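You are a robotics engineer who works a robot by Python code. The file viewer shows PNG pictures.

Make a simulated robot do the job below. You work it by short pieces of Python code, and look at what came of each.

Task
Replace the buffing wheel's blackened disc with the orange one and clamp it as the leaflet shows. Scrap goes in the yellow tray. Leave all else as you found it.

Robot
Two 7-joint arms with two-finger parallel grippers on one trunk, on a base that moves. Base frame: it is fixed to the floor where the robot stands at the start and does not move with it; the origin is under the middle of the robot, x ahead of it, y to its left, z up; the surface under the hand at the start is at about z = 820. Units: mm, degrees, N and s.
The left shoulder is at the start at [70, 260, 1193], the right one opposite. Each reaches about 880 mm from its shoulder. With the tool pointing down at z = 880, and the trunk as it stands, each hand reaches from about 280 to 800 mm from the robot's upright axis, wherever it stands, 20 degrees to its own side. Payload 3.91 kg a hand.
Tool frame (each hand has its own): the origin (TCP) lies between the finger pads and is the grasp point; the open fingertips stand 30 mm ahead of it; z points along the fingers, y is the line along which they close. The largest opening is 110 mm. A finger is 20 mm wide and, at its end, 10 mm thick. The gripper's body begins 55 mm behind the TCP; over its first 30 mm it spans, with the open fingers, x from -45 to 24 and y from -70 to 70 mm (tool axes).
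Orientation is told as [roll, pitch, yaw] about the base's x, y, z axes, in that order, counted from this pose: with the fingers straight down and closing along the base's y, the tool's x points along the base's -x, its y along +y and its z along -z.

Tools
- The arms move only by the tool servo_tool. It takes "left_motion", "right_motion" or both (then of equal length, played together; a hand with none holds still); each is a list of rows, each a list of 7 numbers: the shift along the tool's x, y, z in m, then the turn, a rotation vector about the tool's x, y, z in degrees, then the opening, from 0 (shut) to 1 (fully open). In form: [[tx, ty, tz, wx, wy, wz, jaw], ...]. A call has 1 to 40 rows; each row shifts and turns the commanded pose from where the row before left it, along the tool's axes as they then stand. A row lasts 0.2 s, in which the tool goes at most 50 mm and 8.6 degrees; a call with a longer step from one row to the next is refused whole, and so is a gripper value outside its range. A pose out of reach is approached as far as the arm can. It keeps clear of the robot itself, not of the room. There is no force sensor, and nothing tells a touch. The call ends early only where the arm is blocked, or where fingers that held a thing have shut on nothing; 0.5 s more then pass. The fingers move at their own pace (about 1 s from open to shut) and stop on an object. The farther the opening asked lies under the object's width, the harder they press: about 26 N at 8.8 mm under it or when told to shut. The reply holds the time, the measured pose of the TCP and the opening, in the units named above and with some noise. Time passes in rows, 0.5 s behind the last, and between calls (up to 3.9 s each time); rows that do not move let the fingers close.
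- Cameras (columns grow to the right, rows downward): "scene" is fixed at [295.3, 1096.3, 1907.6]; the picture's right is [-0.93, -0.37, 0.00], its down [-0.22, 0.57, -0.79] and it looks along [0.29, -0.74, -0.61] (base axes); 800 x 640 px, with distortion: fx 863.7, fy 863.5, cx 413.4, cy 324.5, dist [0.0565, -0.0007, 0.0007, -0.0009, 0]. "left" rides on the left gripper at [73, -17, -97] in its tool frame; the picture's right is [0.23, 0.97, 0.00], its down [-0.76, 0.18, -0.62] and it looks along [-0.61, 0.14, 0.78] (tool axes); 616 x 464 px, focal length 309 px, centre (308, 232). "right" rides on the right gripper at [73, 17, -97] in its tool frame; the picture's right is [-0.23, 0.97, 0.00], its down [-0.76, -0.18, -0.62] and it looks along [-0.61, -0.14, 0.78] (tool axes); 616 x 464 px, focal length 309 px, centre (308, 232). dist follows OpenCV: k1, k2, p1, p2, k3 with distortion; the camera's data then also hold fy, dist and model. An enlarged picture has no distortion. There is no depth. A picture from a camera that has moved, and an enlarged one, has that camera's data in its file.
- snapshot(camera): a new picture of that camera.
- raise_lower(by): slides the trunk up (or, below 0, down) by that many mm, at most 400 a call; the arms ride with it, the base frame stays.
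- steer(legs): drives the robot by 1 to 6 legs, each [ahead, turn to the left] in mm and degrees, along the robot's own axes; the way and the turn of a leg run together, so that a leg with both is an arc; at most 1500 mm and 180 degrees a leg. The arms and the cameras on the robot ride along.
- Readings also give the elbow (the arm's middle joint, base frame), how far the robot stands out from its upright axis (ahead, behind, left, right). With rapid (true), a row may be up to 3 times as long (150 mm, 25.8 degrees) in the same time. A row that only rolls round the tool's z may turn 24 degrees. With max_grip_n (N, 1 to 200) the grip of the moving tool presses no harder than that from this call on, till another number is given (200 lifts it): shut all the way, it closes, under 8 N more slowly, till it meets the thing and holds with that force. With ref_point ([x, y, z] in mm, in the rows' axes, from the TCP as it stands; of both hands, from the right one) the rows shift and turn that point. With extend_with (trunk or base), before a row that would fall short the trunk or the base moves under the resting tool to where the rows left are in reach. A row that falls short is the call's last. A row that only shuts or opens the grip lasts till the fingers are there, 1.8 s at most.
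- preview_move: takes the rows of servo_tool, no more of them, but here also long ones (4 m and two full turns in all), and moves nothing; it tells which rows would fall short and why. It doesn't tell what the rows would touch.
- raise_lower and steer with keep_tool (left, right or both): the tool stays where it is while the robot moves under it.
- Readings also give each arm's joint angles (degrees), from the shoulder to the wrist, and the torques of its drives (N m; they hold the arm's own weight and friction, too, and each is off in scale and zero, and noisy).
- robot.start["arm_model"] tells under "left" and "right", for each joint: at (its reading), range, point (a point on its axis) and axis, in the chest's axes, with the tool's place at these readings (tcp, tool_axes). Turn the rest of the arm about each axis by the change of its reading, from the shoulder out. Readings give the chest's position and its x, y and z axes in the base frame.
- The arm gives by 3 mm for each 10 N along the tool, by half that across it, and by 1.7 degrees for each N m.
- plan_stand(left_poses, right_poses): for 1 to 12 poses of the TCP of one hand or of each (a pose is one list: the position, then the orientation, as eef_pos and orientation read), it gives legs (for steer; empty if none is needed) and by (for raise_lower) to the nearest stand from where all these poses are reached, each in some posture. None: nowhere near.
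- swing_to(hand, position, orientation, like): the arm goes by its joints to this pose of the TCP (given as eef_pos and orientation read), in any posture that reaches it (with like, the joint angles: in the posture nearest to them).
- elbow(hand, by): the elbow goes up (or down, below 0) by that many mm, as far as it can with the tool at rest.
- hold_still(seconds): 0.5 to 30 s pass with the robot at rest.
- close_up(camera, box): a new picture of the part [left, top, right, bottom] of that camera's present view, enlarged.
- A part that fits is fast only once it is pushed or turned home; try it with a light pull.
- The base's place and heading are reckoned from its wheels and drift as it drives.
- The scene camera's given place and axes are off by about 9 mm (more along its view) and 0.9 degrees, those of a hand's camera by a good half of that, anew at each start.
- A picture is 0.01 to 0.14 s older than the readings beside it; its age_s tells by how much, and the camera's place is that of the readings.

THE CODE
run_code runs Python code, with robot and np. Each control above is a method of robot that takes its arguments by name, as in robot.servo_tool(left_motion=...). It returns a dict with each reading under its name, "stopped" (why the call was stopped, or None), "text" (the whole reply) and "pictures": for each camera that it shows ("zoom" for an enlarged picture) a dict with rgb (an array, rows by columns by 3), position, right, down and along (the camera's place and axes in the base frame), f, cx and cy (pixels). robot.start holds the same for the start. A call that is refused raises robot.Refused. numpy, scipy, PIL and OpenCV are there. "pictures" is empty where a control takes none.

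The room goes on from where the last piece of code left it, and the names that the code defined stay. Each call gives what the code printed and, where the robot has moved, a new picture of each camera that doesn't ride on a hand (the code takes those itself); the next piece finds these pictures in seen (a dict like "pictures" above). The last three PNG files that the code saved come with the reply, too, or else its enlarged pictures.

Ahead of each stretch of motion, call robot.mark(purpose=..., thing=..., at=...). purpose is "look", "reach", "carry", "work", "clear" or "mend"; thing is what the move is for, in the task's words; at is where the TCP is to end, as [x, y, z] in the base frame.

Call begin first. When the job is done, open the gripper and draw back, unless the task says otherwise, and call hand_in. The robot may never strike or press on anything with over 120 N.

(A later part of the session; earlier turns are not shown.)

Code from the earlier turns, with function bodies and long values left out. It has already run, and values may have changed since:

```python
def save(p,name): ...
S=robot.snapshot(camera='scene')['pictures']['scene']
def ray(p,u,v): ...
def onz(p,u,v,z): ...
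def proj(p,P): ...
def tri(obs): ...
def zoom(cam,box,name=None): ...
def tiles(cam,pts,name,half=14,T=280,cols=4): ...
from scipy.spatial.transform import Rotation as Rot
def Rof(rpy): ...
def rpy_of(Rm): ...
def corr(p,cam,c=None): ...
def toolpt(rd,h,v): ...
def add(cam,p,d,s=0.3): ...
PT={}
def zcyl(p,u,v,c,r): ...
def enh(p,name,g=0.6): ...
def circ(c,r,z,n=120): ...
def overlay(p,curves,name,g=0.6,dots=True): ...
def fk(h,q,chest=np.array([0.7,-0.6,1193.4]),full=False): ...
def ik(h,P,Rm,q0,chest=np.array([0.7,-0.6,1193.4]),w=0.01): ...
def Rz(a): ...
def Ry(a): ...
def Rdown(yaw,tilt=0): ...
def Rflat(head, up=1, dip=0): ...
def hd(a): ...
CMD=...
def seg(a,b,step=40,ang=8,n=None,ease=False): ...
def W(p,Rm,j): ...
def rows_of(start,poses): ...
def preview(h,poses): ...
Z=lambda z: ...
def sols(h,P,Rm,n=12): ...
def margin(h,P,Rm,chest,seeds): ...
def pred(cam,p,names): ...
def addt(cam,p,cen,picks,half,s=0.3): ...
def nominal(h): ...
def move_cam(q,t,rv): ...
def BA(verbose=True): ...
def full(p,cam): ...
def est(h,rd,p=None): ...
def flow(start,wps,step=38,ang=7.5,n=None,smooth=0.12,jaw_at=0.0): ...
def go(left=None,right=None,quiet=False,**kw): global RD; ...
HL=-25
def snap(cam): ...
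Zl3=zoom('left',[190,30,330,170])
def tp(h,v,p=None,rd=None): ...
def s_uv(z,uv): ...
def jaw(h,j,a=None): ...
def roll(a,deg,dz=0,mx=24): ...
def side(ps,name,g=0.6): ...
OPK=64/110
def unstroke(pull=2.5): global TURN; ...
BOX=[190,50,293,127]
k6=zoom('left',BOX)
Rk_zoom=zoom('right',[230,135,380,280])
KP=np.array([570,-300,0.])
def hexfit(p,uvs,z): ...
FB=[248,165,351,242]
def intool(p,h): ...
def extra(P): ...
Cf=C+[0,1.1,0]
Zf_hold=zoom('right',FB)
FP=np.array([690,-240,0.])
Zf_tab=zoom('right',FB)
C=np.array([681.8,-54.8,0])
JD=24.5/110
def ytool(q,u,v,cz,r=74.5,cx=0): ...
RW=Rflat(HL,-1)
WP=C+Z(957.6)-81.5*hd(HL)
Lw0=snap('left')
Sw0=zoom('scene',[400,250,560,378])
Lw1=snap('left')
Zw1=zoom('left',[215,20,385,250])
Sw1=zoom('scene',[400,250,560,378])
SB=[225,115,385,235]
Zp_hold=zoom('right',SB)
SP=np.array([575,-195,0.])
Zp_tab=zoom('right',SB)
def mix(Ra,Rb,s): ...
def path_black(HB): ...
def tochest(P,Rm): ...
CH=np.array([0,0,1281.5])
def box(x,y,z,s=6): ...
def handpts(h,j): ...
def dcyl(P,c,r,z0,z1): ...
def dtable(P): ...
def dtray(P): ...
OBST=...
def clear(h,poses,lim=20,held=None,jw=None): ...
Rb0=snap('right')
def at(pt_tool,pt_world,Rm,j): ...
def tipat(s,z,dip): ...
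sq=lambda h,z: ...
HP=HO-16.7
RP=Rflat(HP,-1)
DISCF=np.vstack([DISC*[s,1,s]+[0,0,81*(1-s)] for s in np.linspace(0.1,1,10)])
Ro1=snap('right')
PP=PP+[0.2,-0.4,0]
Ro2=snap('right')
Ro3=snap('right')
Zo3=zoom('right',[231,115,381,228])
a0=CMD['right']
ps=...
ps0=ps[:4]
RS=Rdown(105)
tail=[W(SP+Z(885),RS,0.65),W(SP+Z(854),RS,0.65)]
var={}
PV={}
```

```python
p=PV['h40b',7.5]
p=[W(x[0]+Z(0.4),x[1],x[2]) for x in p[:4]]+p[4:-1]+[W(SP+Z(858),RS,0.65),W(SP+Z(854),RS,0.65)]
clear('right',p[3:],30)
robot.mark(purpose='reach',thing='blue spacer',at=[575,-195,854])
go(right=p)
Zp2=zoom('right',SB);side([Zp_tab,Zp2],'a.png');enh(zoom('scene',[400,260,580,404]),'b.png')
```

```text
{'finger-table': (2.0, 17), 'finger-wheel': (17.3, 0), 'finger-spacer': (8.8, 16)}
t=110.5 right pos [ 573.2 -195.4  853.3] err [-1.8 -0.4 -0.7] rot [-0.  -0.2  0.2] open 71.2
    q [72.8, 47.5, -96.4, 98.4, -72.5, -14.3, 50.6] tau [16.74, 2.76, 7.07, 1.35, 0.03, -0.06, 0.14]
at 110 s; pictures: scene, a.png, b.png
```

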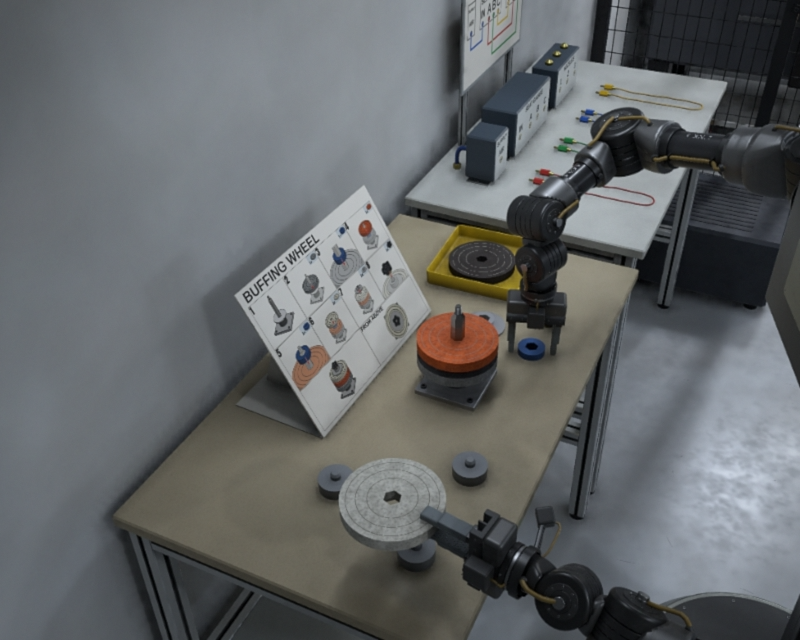

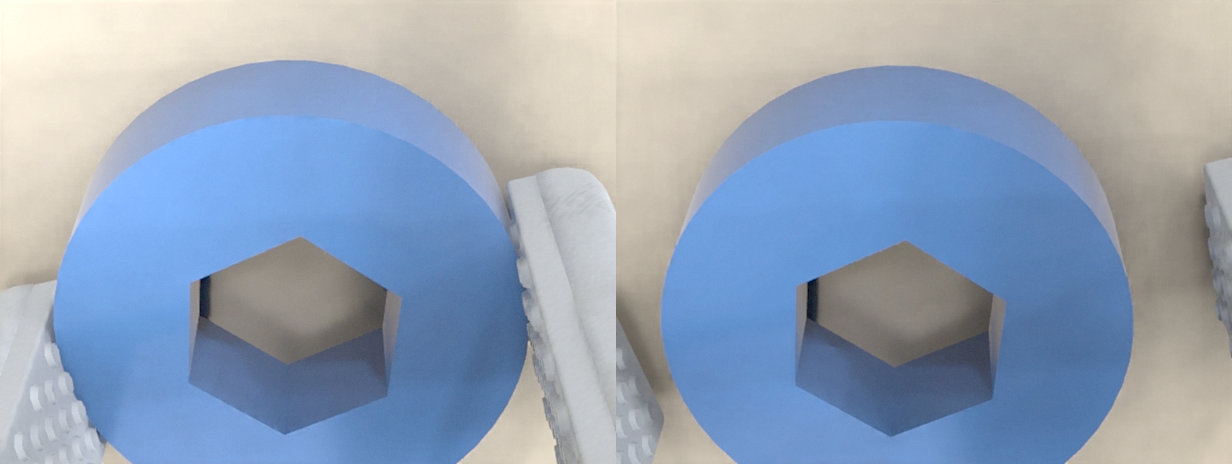

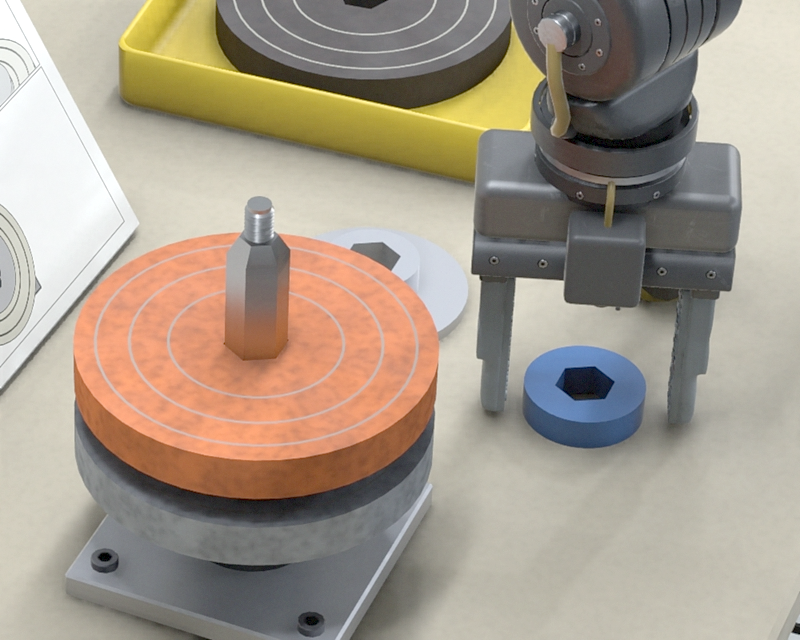

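```python
SP2=SP+[1.0,0.3,0];Cs=Cf+[0.6,0,0]
p=[W(SP2+Z(854),RS,0.65)];p+=jaw('right',0,p[-1]);go(right=p,quiet=True)
p=flow(CMD['right'],[W(SP2+Z(950),RS,0),W(Cs*0.3+SP*0.7+Z(1045),RS,0),W(Cs+Z(1052),RS,0)])+[W(Cs+Z(1042),RS,0)]
t=np.linspace(0,2*np.pi,30);clear('right',p[2:],30,np.vstack([np.stack([r_*np.cos(t),r_*np.sin(t),0*t+32],1) for r_ in(13,20,27)]),53)
robot.mark(purpose='carry',thing='blue spacer onto the shaft',at=(Cs+Z(966)).tolist())
go(right=p)
Zp3=zoom('right',SB);R11=snap('right');side([Zp3,R11],'a.png');Sp3=zoom('scene',[392,270,525,376]);enh(Sp3,'b.png')
```

```text
t=111.6 right pos [ 575.1 -196.4  853.5] err [-0.9 -1.7 -0.5] rot [-0.1 -0.1  0.2] open 52.6
{'finger-wheel': (14.1, 8), 'held-wheel': (5.0, 8)}
t=114.4 right pos [ 682.7  -54.2 1041.6] err [-0.2 -0.2 -0.4] rot [-0.1 -0.1  0.1] open 52.6
    q [105.5, 21.2, -118.1, 75.3, -71.7, 19.4, 54.9] tau [22.89, -0.66, 6.42, -2.96, -0.04, 0.08, 0.2]
at 114 s; pictures: scene, a.png, b.png
```

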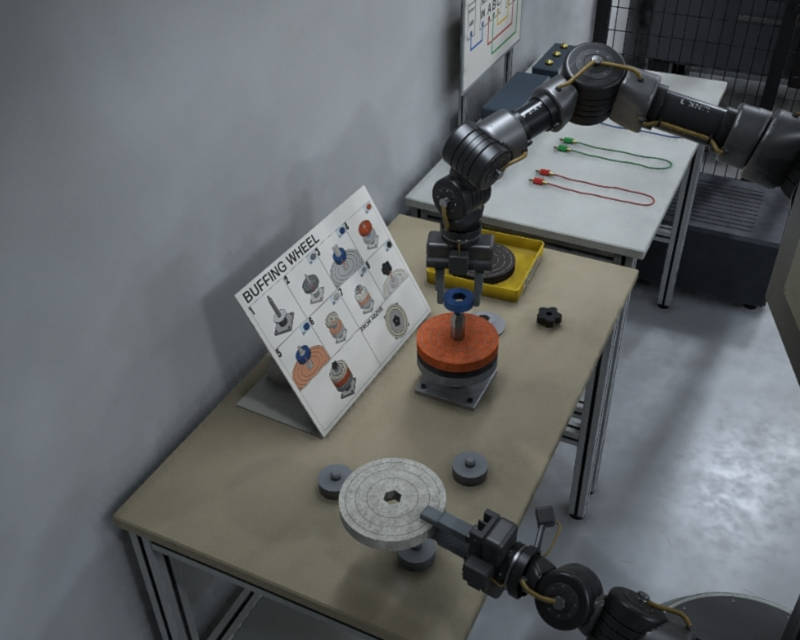

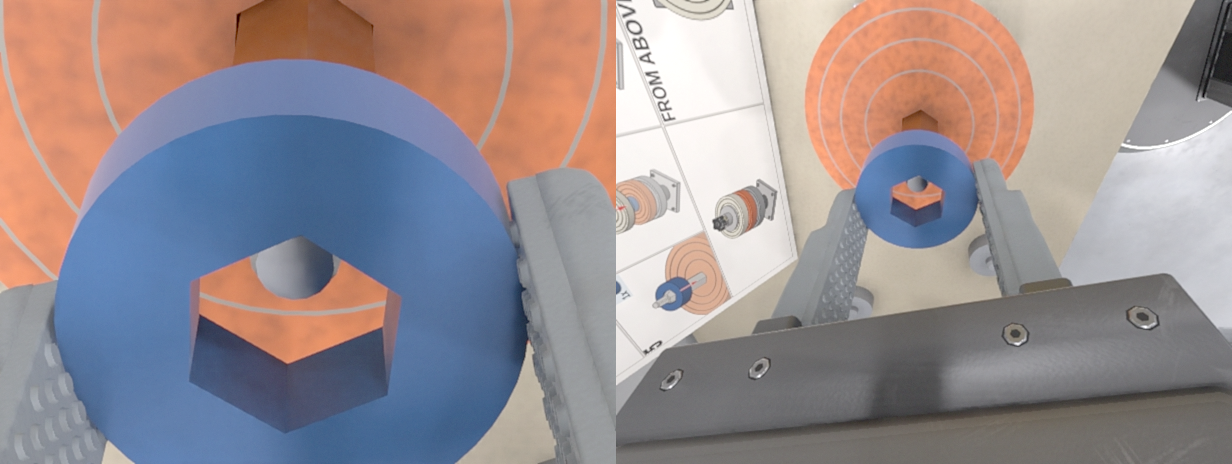

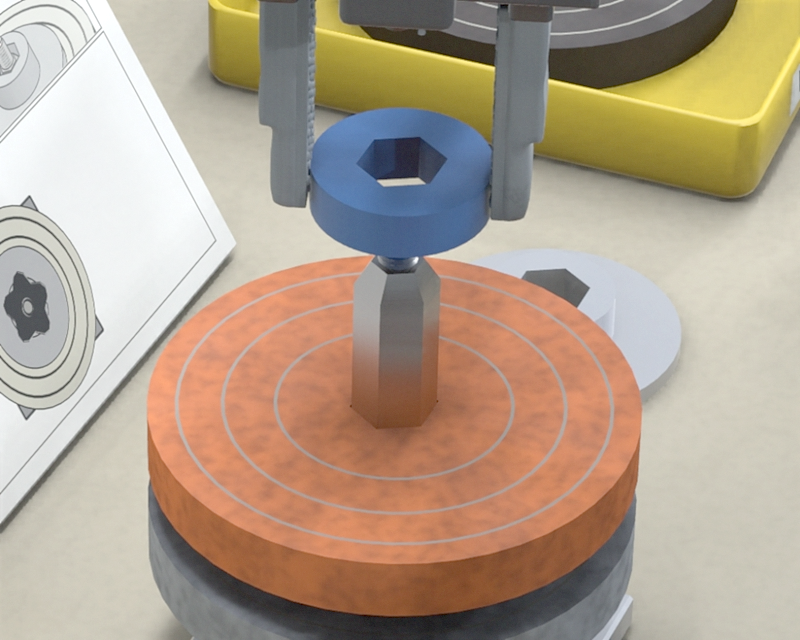

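```python
Cs=Cs+[0.5,0,0]
r=go(right=[W(Cs+Z(z),RS,0) for z in(1034,1022,1015,1010,1005,1000)])
if not r['stopped'] and r['right_eef_pos'][2]<1002.5:
    go(right=[W(Cs+Z(z),RS,0) for z in(992,981,972,968,965.7)])
Zp4=zoom('right',SB);side([Zp_hold,Zp4],'a.png');enh(zoom('scene',[392,270,525,376]),'b.png')
Lw2=snap('left');side([Zw1,zoom('left',[215,20,385,250])],'c.png')
```

```text
t=116.1 right pos [ 681.7  -54.2 1000. ] err [-1.7 -0.2  0. ] rot [-0.1 -0.1  0.1] open 52.6
    q [101.7, 20.8, -120.0, 74.6, -67.6, 17.1, 55.6] tau [22.45, -0.72, 6.63, -2.31, -0.13, 0.07, 0.11]
t=117.4 right pos [682.5 -54.3 967.6] err [-0.9 -0.3  1.9] rot [ 0.  -0.1  0.1] open 52.6
    q [98.0, 20.3, -120.4, 72.6, -65.4, 15.1, 54.9] tau [21.97, 0.29, 5.23, -2.76, -0.23, -0.2, 0.21]
at 117 s; pictures: scene, a.png, b.png, c.png
```

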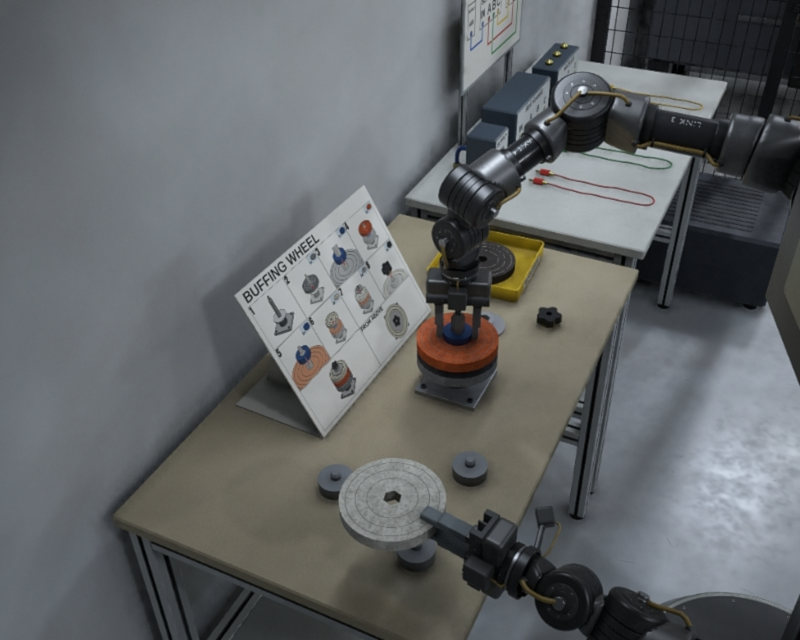

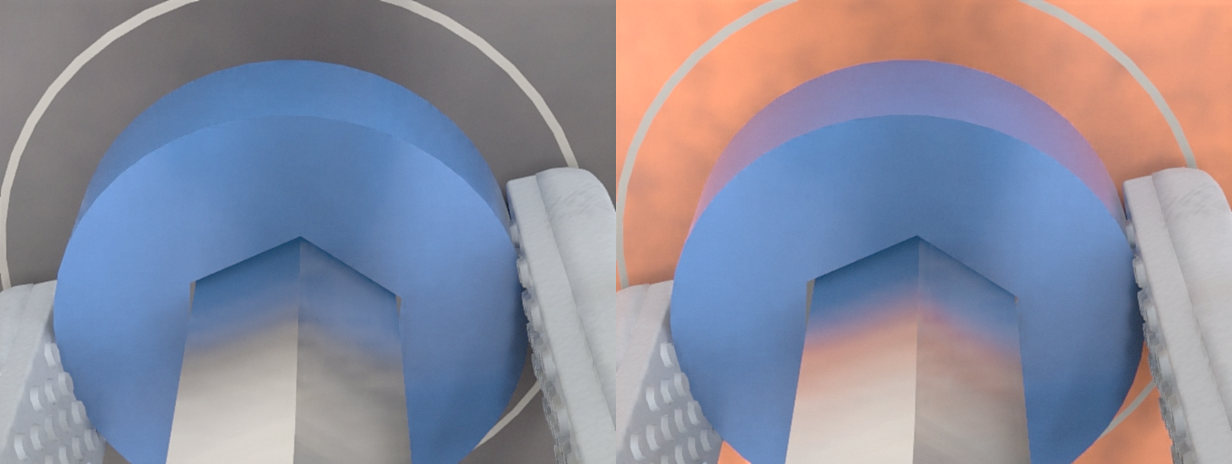

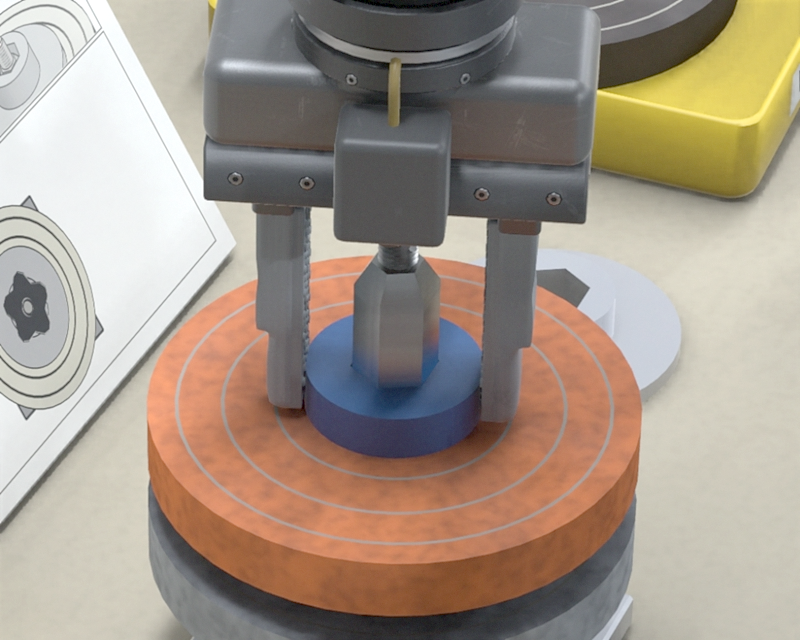

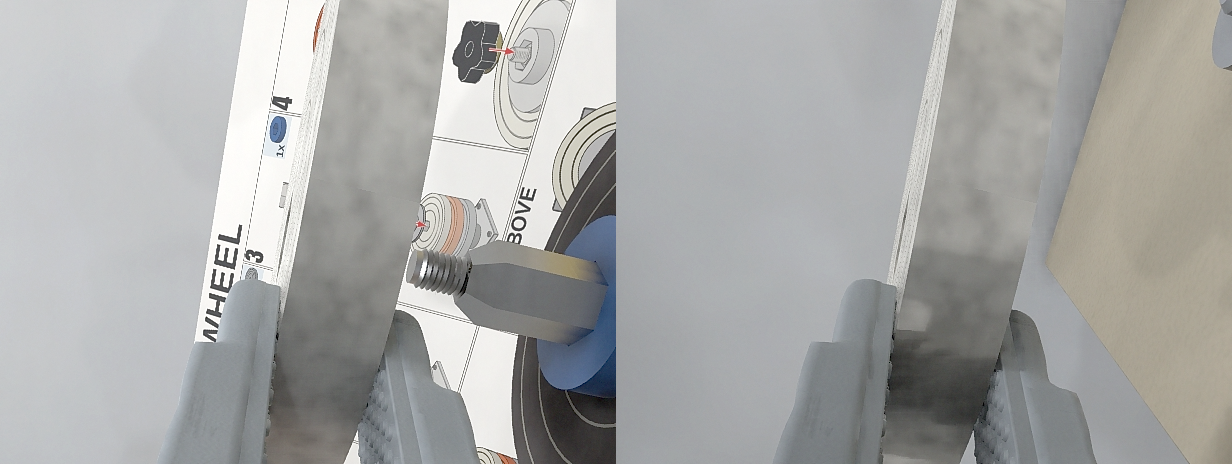

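```python
pts=fk('right',[87.7,38.6,-124.4,70,-55.4,10,6.1],CH,True)[2];print([(Rz(16.27)@x+[21.2,2.2,0]).round(0) for x in pts[3:]])
pr=[W(Cs+Z(965),RS,0),W(Cs+Z(965),RS,0.62)]
pr+=flow(pr[-1],[W(Cs+Z(1035),RS,0.62),W(FP+[0,30,1025],Rdown(125),OPK),W(FP+Z(960),Rdown(135),OPK),W(FP+Z(866),Rdown(135),OPK)])+[W(FP+Z(860),Rdown(135),OPK)]
pl=flow(CMD['left'],[W(WP+[-15,120,75],Rflat(-22,-1),0),W(WP+Z(75),RW,0)]);pl=[CMD['left']]*max(2,len(pr)-len(pl))+pl
print(len(pr),len(pl));clear('right',pr[3:-2],30)
from scipy.spatial import cKDTree
dm=[]
for i in range(len(pl)):
    a_=pl[i];b_=pr[min(i,len(pr)-1)]
    A_=a_[0]+np.vstack([DISCF]+list(handpts('left',.18).values()))@a_[1].T;B_=b_[0]+np.vstack(list(handpts('right',b_[2]).values()))@b_[1].T
    dm.append(round(cKDTree(A_).query(B_)[0].min()))
print(dm);preview('left',pl);preview('right',pr)
assert min(dm)>40
robot.mark(purpose='carry',thing='white disc onto the shaft',at=WP.tolist())
go(left=pl,right=pr)
Zw2_=zoom('left',[215,20,385,250]);Sw2=zoom('scene',[400,250,560,378]);side([Zw1,Zw2_],'a.png');side([Sw1,Sw2],'b.png');Zf2=zoom('right',FB);side([Zf_tab,Zf2],'c.png')
```

```text
[array([ 520., -348., 1252.]), array([ 681., -233., 1127.]), array([ 691., -241., 1050.]), array([ 691., -241.,  995.])]
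15 15
{'finger-wheel': (18.1, 1), 'finger-flange': (13.7, 9)}
[318, 318, 304, 280, 247, 237, 244, 251, 243, 219, 185, 148, 113, 80, 63]
every row is in reach
every row is in reach
t=121.8 left pos [ 608.5  -20.2 1032.2] err [ 0.6  0.2 -0.4] rot [-0.   0.1 -0.1] open 19.4
    q [25.2, -7.7, -55.3, 89.8, 13.1, -23.8, 101.4] tau [16.26, -8.81, 5.13, 10.73, 0.96, 1.12, -0.1]
t=121.8 right pos [ 689.  -239.9  860.3] err [-1.   0.1  0.3] rot [ 0.3 -0.  -0. ] open 63.6
    q [88.0, 38.8, -124.7, 70.5, -55.0, 10.0, 6.7] tau [20.84, -0.17, 5.35, -1.64, -0.13, 0.02, 0.17]
at 122 s; pictures: scene, a.png, b.png, c.png
```

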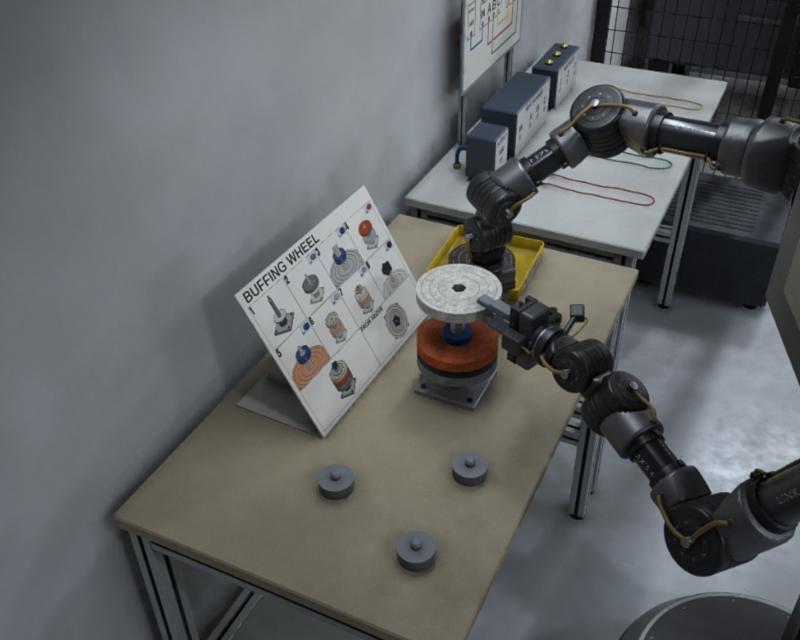

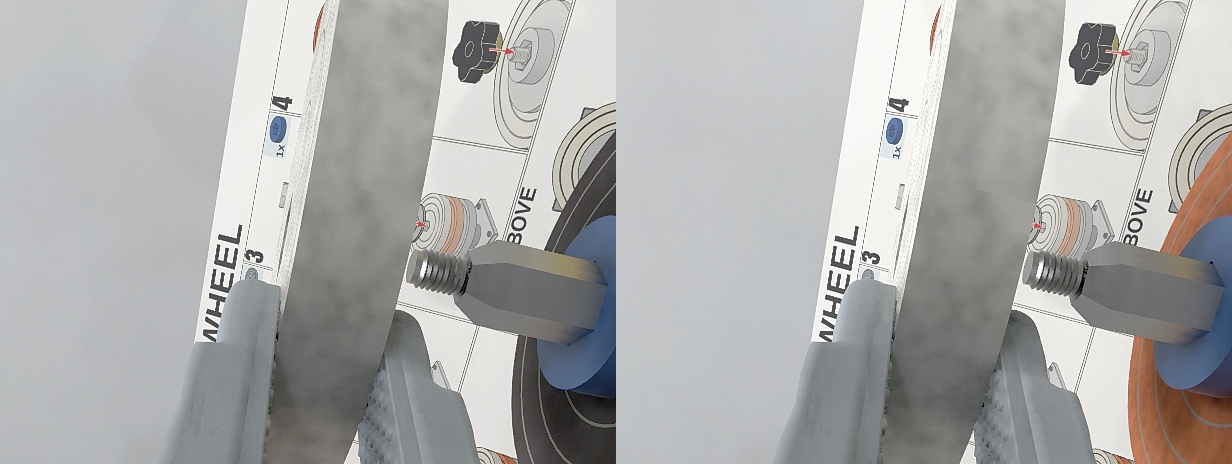

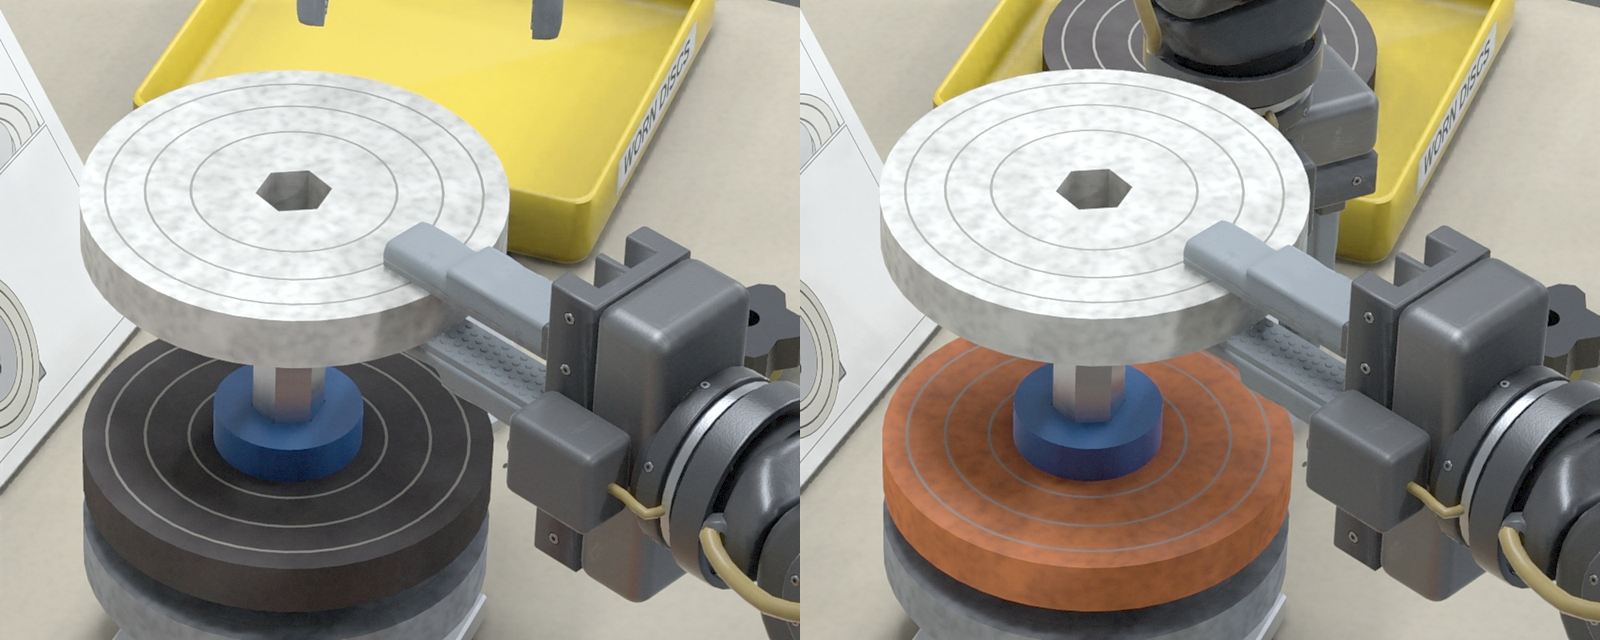

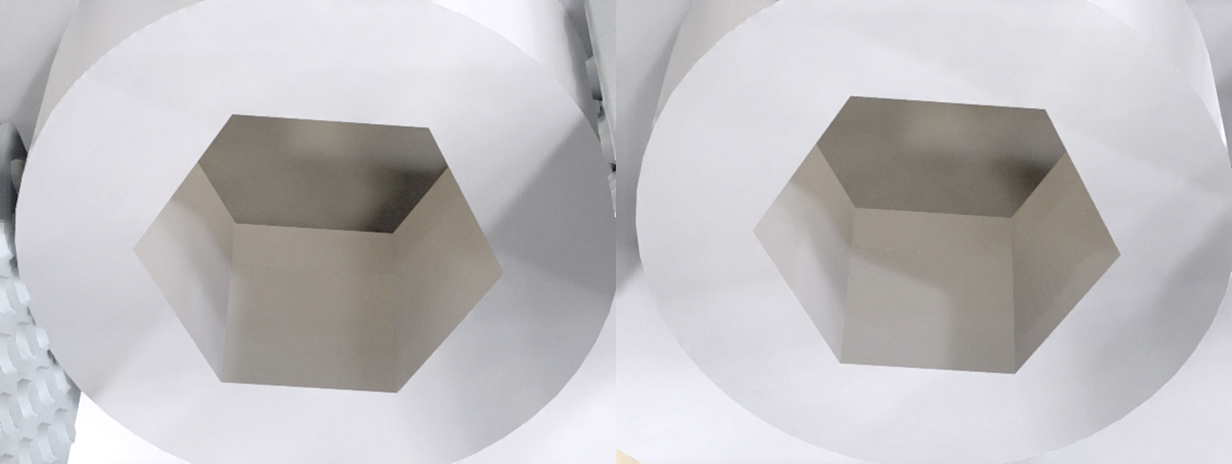

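```python
FP2=FP+[0.5,-0.5,0]
pr=[W(FP2+Z(859),Rdown(135),OPK)]
r=go(left=[W(WP+Z(z),RW,0) for z in(68,54,42,34,29,24,19)],right=pr)
Lw3=snap('left')
d=np.abs(np.asarray(Lw3['rgb'])[5:150,318:345].astype(float).mean(2)-np.asarray(Lw1['rgb'])[5:150,318:345].astype(float).mean(2)).mean()
ok=not r['stopped'] and abs(r['left_eef_pos'][2]-CMD['left'][0][2])<2.2 and np.degrees(Rot.from_matrix(Rof(r['left_orientation'])@RW.T).magnitude())<0.6
print(d,ok)
if ok: go(left=[W(WP+Z(z),RW,0) for z in(13,7,3,0.5,-0.5)],right=jaw('right',0))
side([Lw0,snap('left')],'a.png');side([Sw0,zoom('scene',[400,250,560,378])],'b.png');Zf3=zoom('right',FB);side([Zf_tab,Zf3],'c.png')
```

```text
t=123.5 left pos [608.3 -21.1 976.4] err [ 0.4 -0.7 -0.2] rot [-0.   0.1 -0.1] open 19.4
    q [22.6, -7.7, -55.5, 81.9, 13.1, -14.3, 101.5] tau [16.38, -9.64, 4.37, 10.62, 0.78, 1.1, -0.03]
t=123.5 right pos [ 691.1 -240.5  858.1] err [ 0.6  0.  -0.9] rot [ 0.3 -0.  -0. ] open 63.6
    q [87.8, 38.6, -124.8, 70.1, -54.9, 10.1, 6.5] tau [20.18, 0.33, 5.27, -2.11, -0.02, 0.01, 0.11]
1.733588761174968 True
t=124.8 left pos [608.2 -20.3 958. ] err [0.3 0.1 0.9] rot [-0.  -0.1 -0.1] open 19.4
    q [22.5, -7.5, -56.7, 78.7, 14.2, -10.8, 102.4] tau [14.64, -9.48, 3.17, 10.4, 0.66, 0.79, -0.03]
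t=124.8 right pos [ 690.7 -240.2  858. ] err [ 0.2  0.3 -1. ] rot [ 0.3  0.1 -0. ] open 43.0
    q [87.8, 38.6, -124.8, 70.1, -54.9, 10.2, 6.5] tau [20.42, -0.15, 5.47, -2.12, 0.03, 0.08, 0.19]
at 125 s; pictures: scene, a.png, b.png, c.png
```

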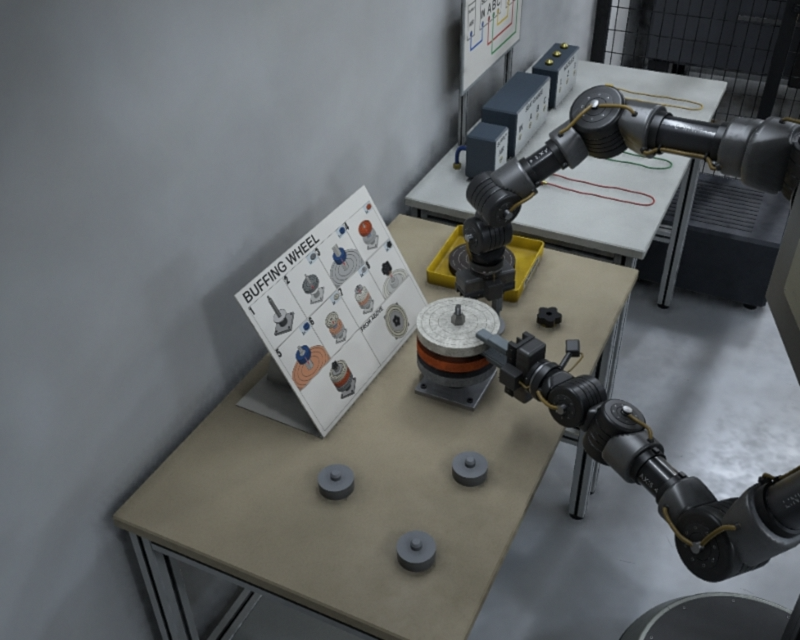

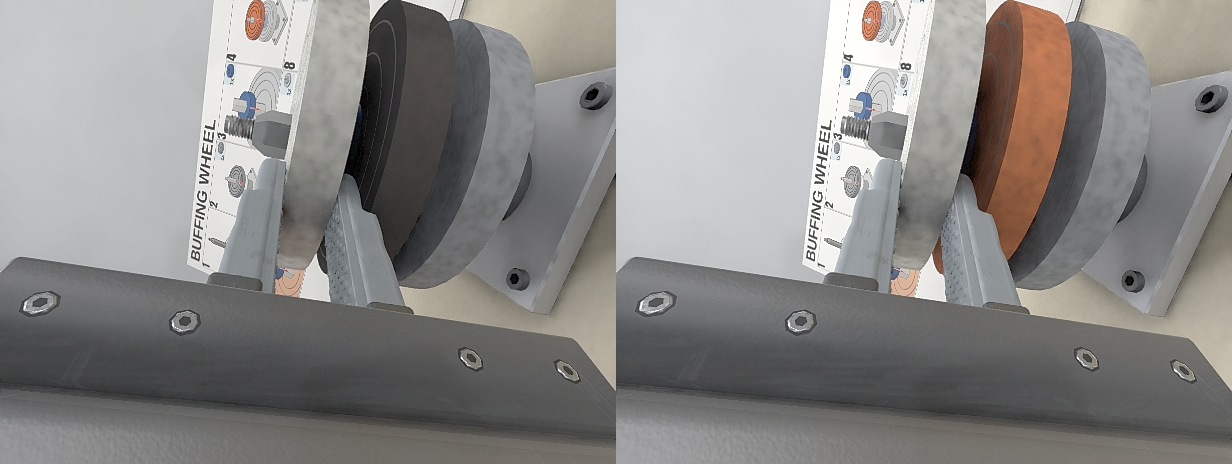

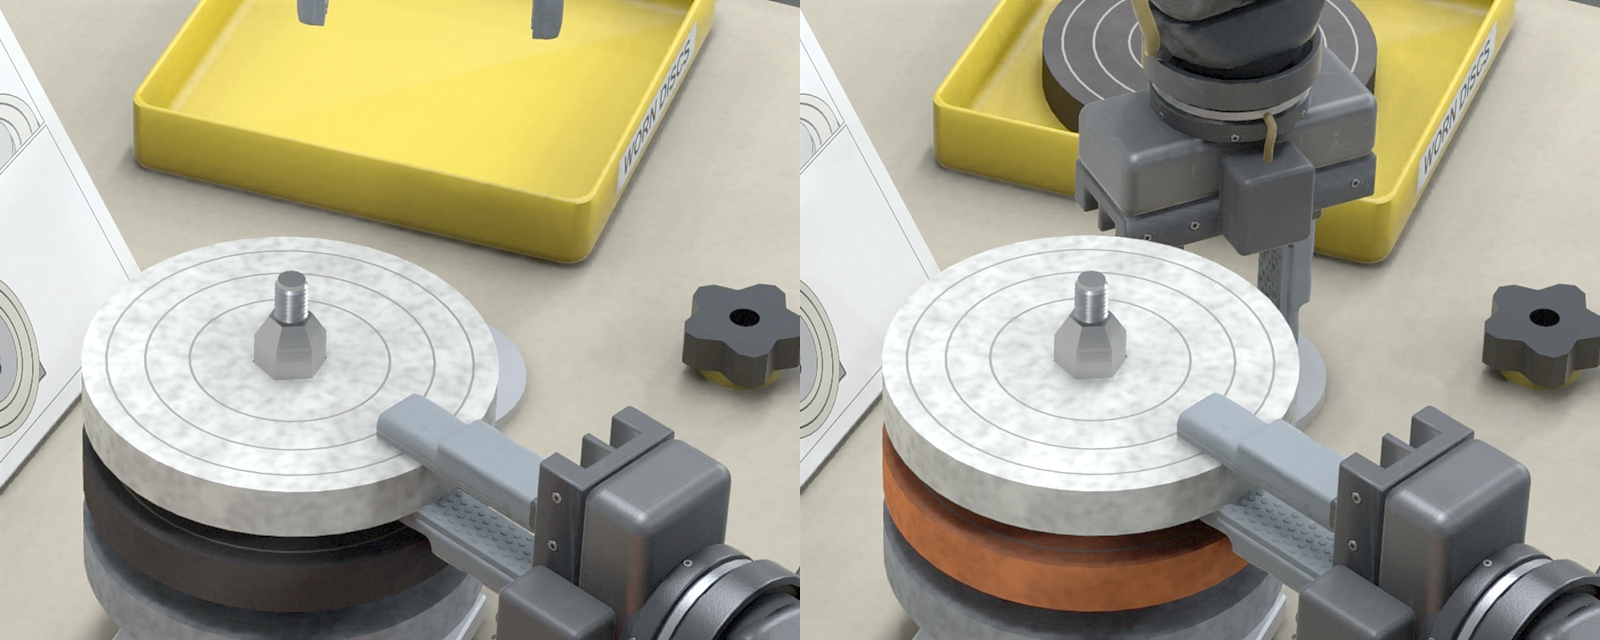

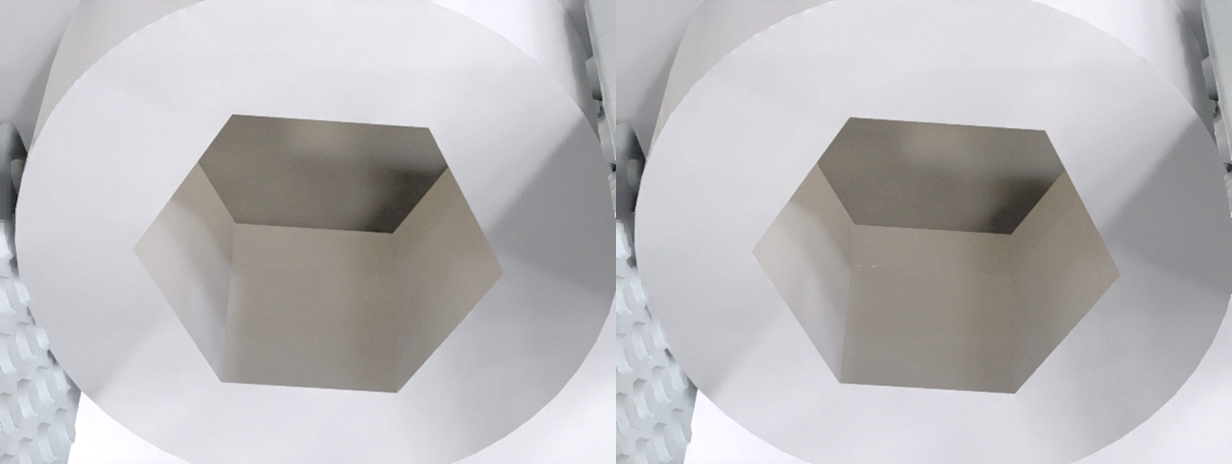

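```python
RF=Rdown(135);Cg=Cf+[0.5,-0.3,0]
pl=[W(WP,RW,JD)]+[W(WP-d*hd(HL),RW,JD) for d in(8,20,34,52)]+[W(C+Z(955.5)-150*hd(HL),RW,JD)]
pr=flow(CMD['right'],[W(FP2+Z(990),RF,0),W(FP+[0,25,1055],RF,0),W(Cg+Z(1062),RF,0)])+[W(Cg+Z(1050),RF,0)]
OBST['wheel']=lambda P:np.minimum(dcyl(P,C,75,820,969),dcyl(P,C,13,820,1005));OBST.pop('flange');OBST.pop('spacer')
clear('right',pr[1:],30,np.vstack([np.stack([r_*np.cos(t),r_*np.sin(t),0*t+38],1) for r_ in(13,25,35,45)]),43)
robot.mark(purpose='carry',thing='flange onto the shaft',at=(Cg+Z(1006)).tolist())
go(left=pl,right=pr)
Zf4=zoom('right',FB);Zl8=zoom('left',[130,30,330,170]);side([Zf4,Zl8],'a.png');Sf=zoom('scene',[392,270,525,376]);overlay(corr(Sf,'scene'),[circ(PT['stud'],45,1017.7),circ(PT['stud'],22,1033.3)],'b.png')
```

```text
{'finger-wheel': (16.8, 10), 'held-wheel': (7.0, 10)}
t=127.7 left pos [546.2   8.5 955.7] err [ 0.3 -0.1  0.2] rot [-0.  -0.1 -0.1] open 24.8
    q [15.0, -0.2, -57.7, 93.5, 15.6, -14.6, 99.0] tau [12.99, -6.12, 3.71, 9.4, 0.72, 0.73, -0.14]
t=127.7 right pos [ 682.1  -56.  1050.6] err [-0.7 -1.7  0.6] rot [ 0.2  0.1 -0. ] open 43.0
    q [107.0, 20.9, -120.0, 75.6, -70.6, 21.4, 25.5] tau [22.96, -0.8, 6.13, -2.99, -0.06, 0.0, 0.14]
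at 128 s; pictures: scene, a.png, b.png
```

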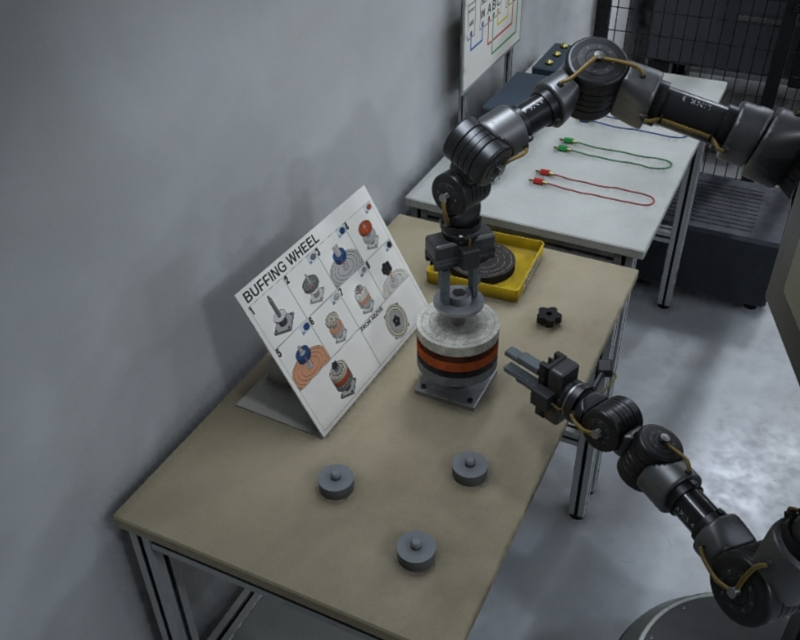

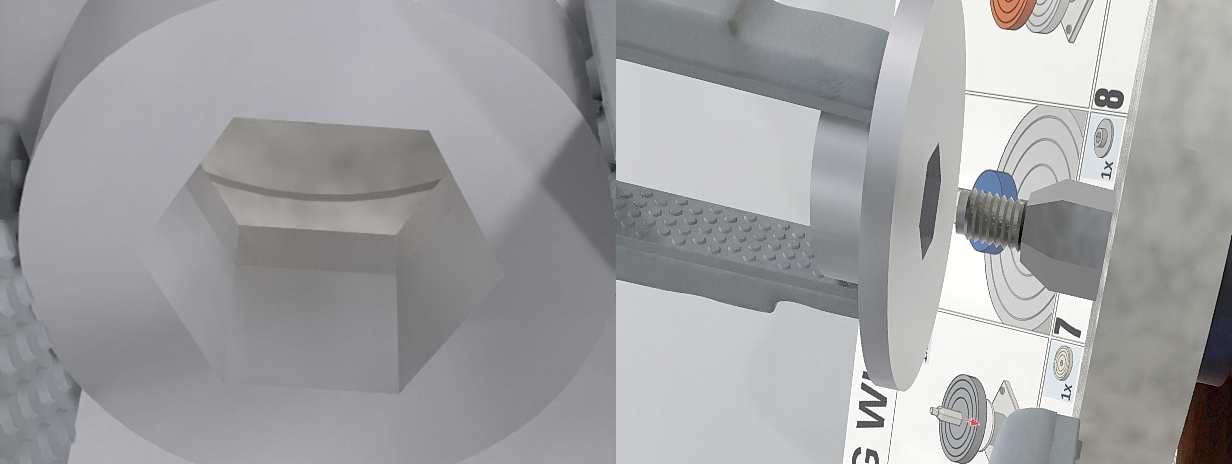

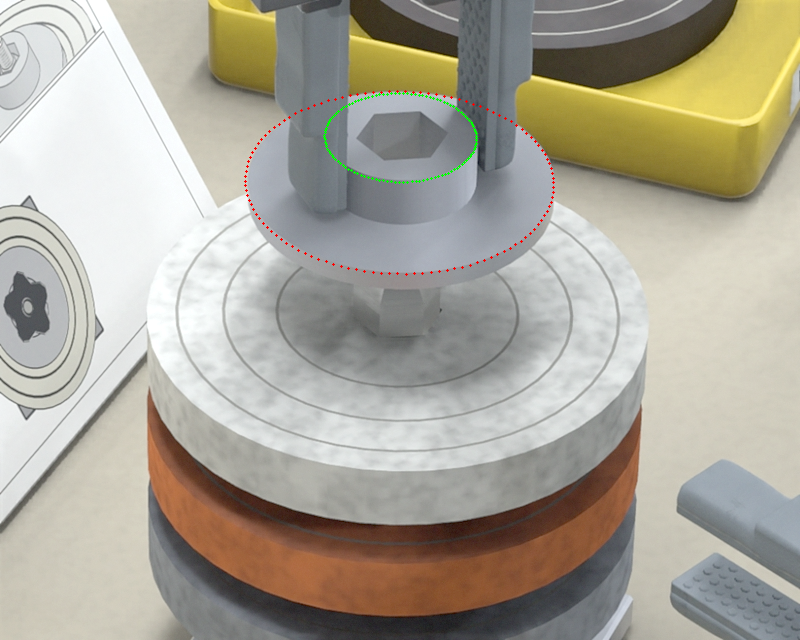

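```python
Cg=Cg+[0.2,0.9,0]
go(right=[W(Cg+Z(z),RF,0) for z in(1043,1031,1023,1018,1013,1009,1006.5,1005.3)])
side([Zf_hold,zoom('right',FB)],'a.png');side([Zl3,zoom('left',[190,30,330,170])],'b.png')
uv=proj(corr(S,'scene'),KP+Z(835))[0];Skn=zoom('scene',[uv[0]-66,uv[1]-53,uv[0]+66,uv[1]+53]);overlay(corr(Skn,'scene'),[circ(KP+[-0.6,-1,0],27,847),circ(KP+[-0.6,-1,0],6,847,30)],'c.png')
```

```text
t=129.5 right pos [ 682.4  -55.5 1006.4] err [-0.6 -2.1  1.1] rot [ 0.4  0.1 -0. ] open 43.0
    q [102.4, 20.7, -120.3, 74.3, -67.8, 18.2, 25.5] tau [21.77, -1.74, 6.49, -2.71, 0.13, 0.07, 0.1]
at 129 s; pictures: scene, a.png, b.png, c.png
```

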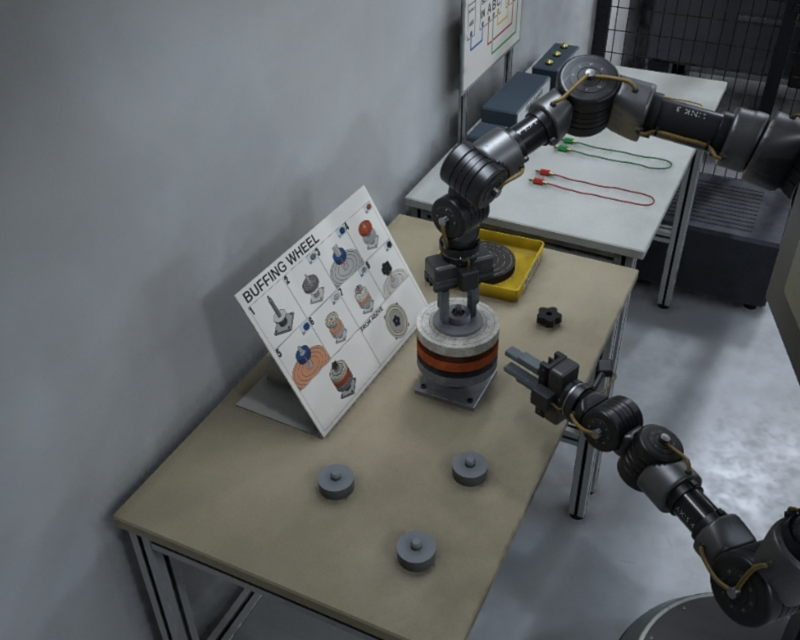

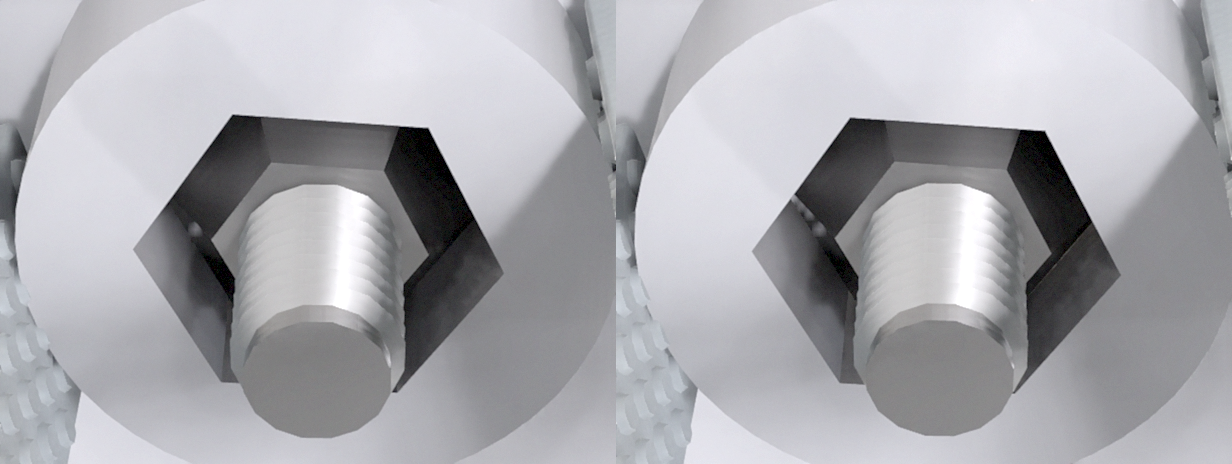

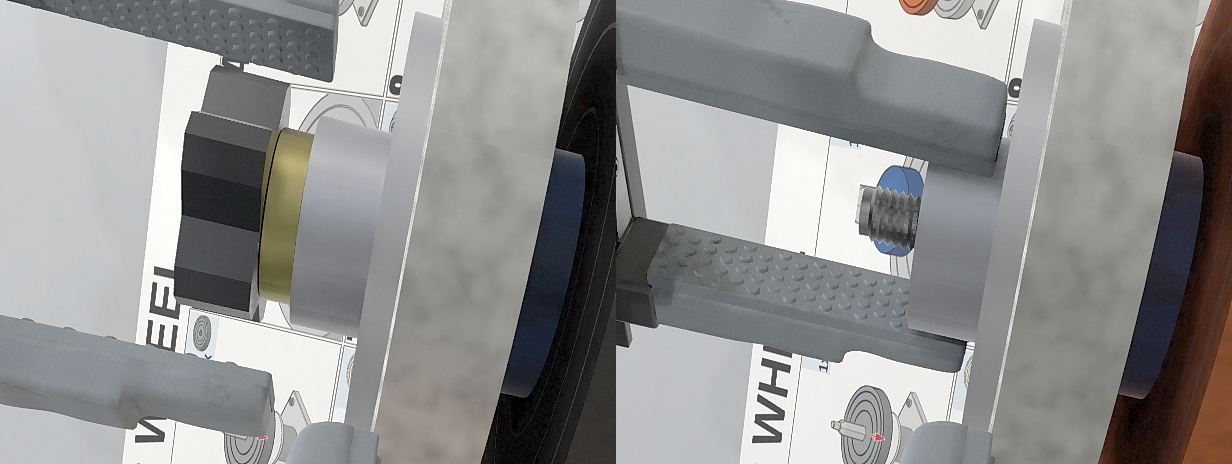

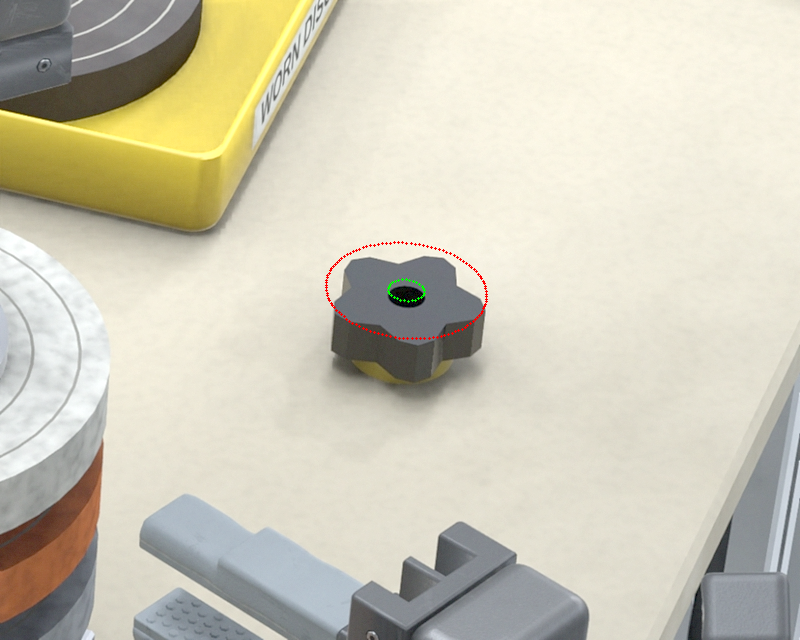

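```python
JK=68/110
p=jaw('right',JK)
p+=flow(p[-1],[W(Cg+Z(1046),Rdown(140),JK),W(C*0.5+KP*0.5+Z(1035),Rdown(180),JK),W(KP+Z(900),Rdown(220),JK),W(KP+Z(858),Rdown(220),JK)])+[W(KP+Z(852.5),Rdown(220),JK)]
clear('right',p[2:],20)
robot.mark(purpose='reach',thing='clamp knob',at=[570,-300,852.5])
go(right=p);KB=[230,135,380,280]
Zk2=zoom('right',KB);side([Rk_zoom,Zk2],'a.png')
```

```text
{'finger-table': (0.5, 13), 'finger-wheel': (8.8, 2), 'finger-knob': (7.1, 13)}
t=133.3 right pos [ 569.7 -300.8  852.2] err [-0.3 -0.8 -0.3] rot [-0.1 -0.1 -0.1] open 68.2
    q [86.7, 57.9, -121.7, 99.9, -56.1, -7.4, -73.3] tau [14.57, 0.27, 5.95, -0.41, 0.05, -0.05, 0.19]
at 133 s; pictures: scene, a.png
```

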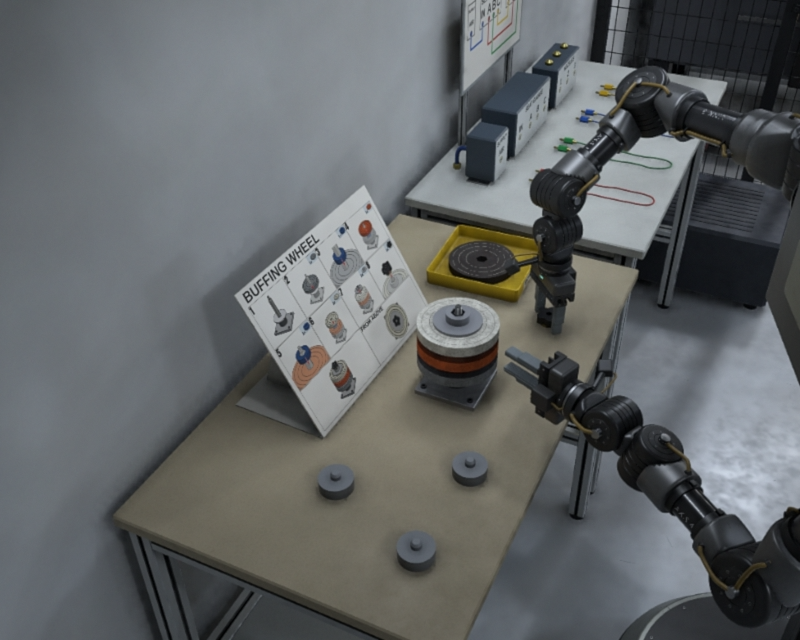

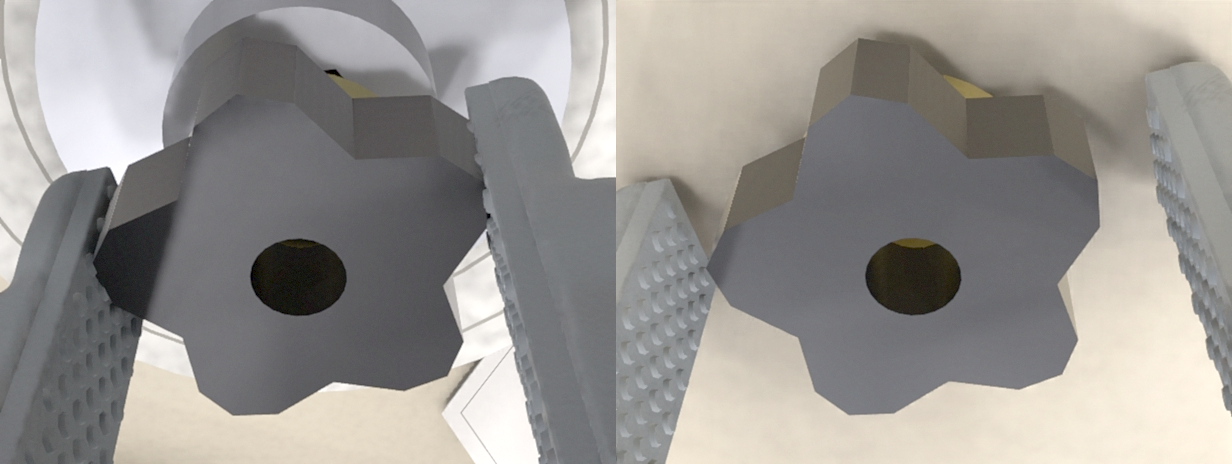

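```python
Ck=np.array([682.5,-54.7,0]);RK=Rdown(302.5)
go(right=jaw('right',0),quiet=True)
p=flow(CMD['right'],[W(KP+Z(900),Rdown(225),0),W(Ck*0.55+KP*0.45+Z(1045),Rdown(275),0),W(Ck+Z(1054),RK,0)])+[W(Ck+Z(1044),RK,0),W(Ck+Z(1039),RK,0)]
OBST.pop('knob');clear('right',p[1:],20,np.vstack([np.stack([r_*np.cos(t),r_*np.sin(t),0*t+31],1) for r_ in(6,12,18,27)]),50)
robot.mark(purpose='carry',thing='clamp knob onto the stud',at=(Ck+Z(1030)).tolist())
go(right=p)
k7=zoom('left',BOX);side([k6,k7],'a.png');side([Rk_zoom,zoom('right',KB)],'b.png');Sk=zoom('scene',[392,250,525,356]);overlay(corr(Sk,'scene'),[circ(PT['stud'],6,1033,30),circ(PT['stud'],22,989.5)],'c.png')
```

```text
t=134.3 right pos [ 569.9 -300.4  851.9] err [-0.1 -0.4 -0.6] rot [-0.1  0.1 -0.1] open 50.4
{'finger-wheel': (12.1, 13), 'held-wheel': (3.0, 13)}
t=137.8 right pos [ 682.8  -56.5 1038.3] err [ 0.3 -1.8 -0.7] rot [ 0.3 -0.3  0.1] open 50.4
    q [107.3, 20.6, -123.1, 76.9, -66.9, 21.5, -140.3] tau [22.19, -0.48, 6.17, -2.94, 0.06, -0.05, 0.16]
at 138 s; pictures: scene, a.png, b.png, c.png
```

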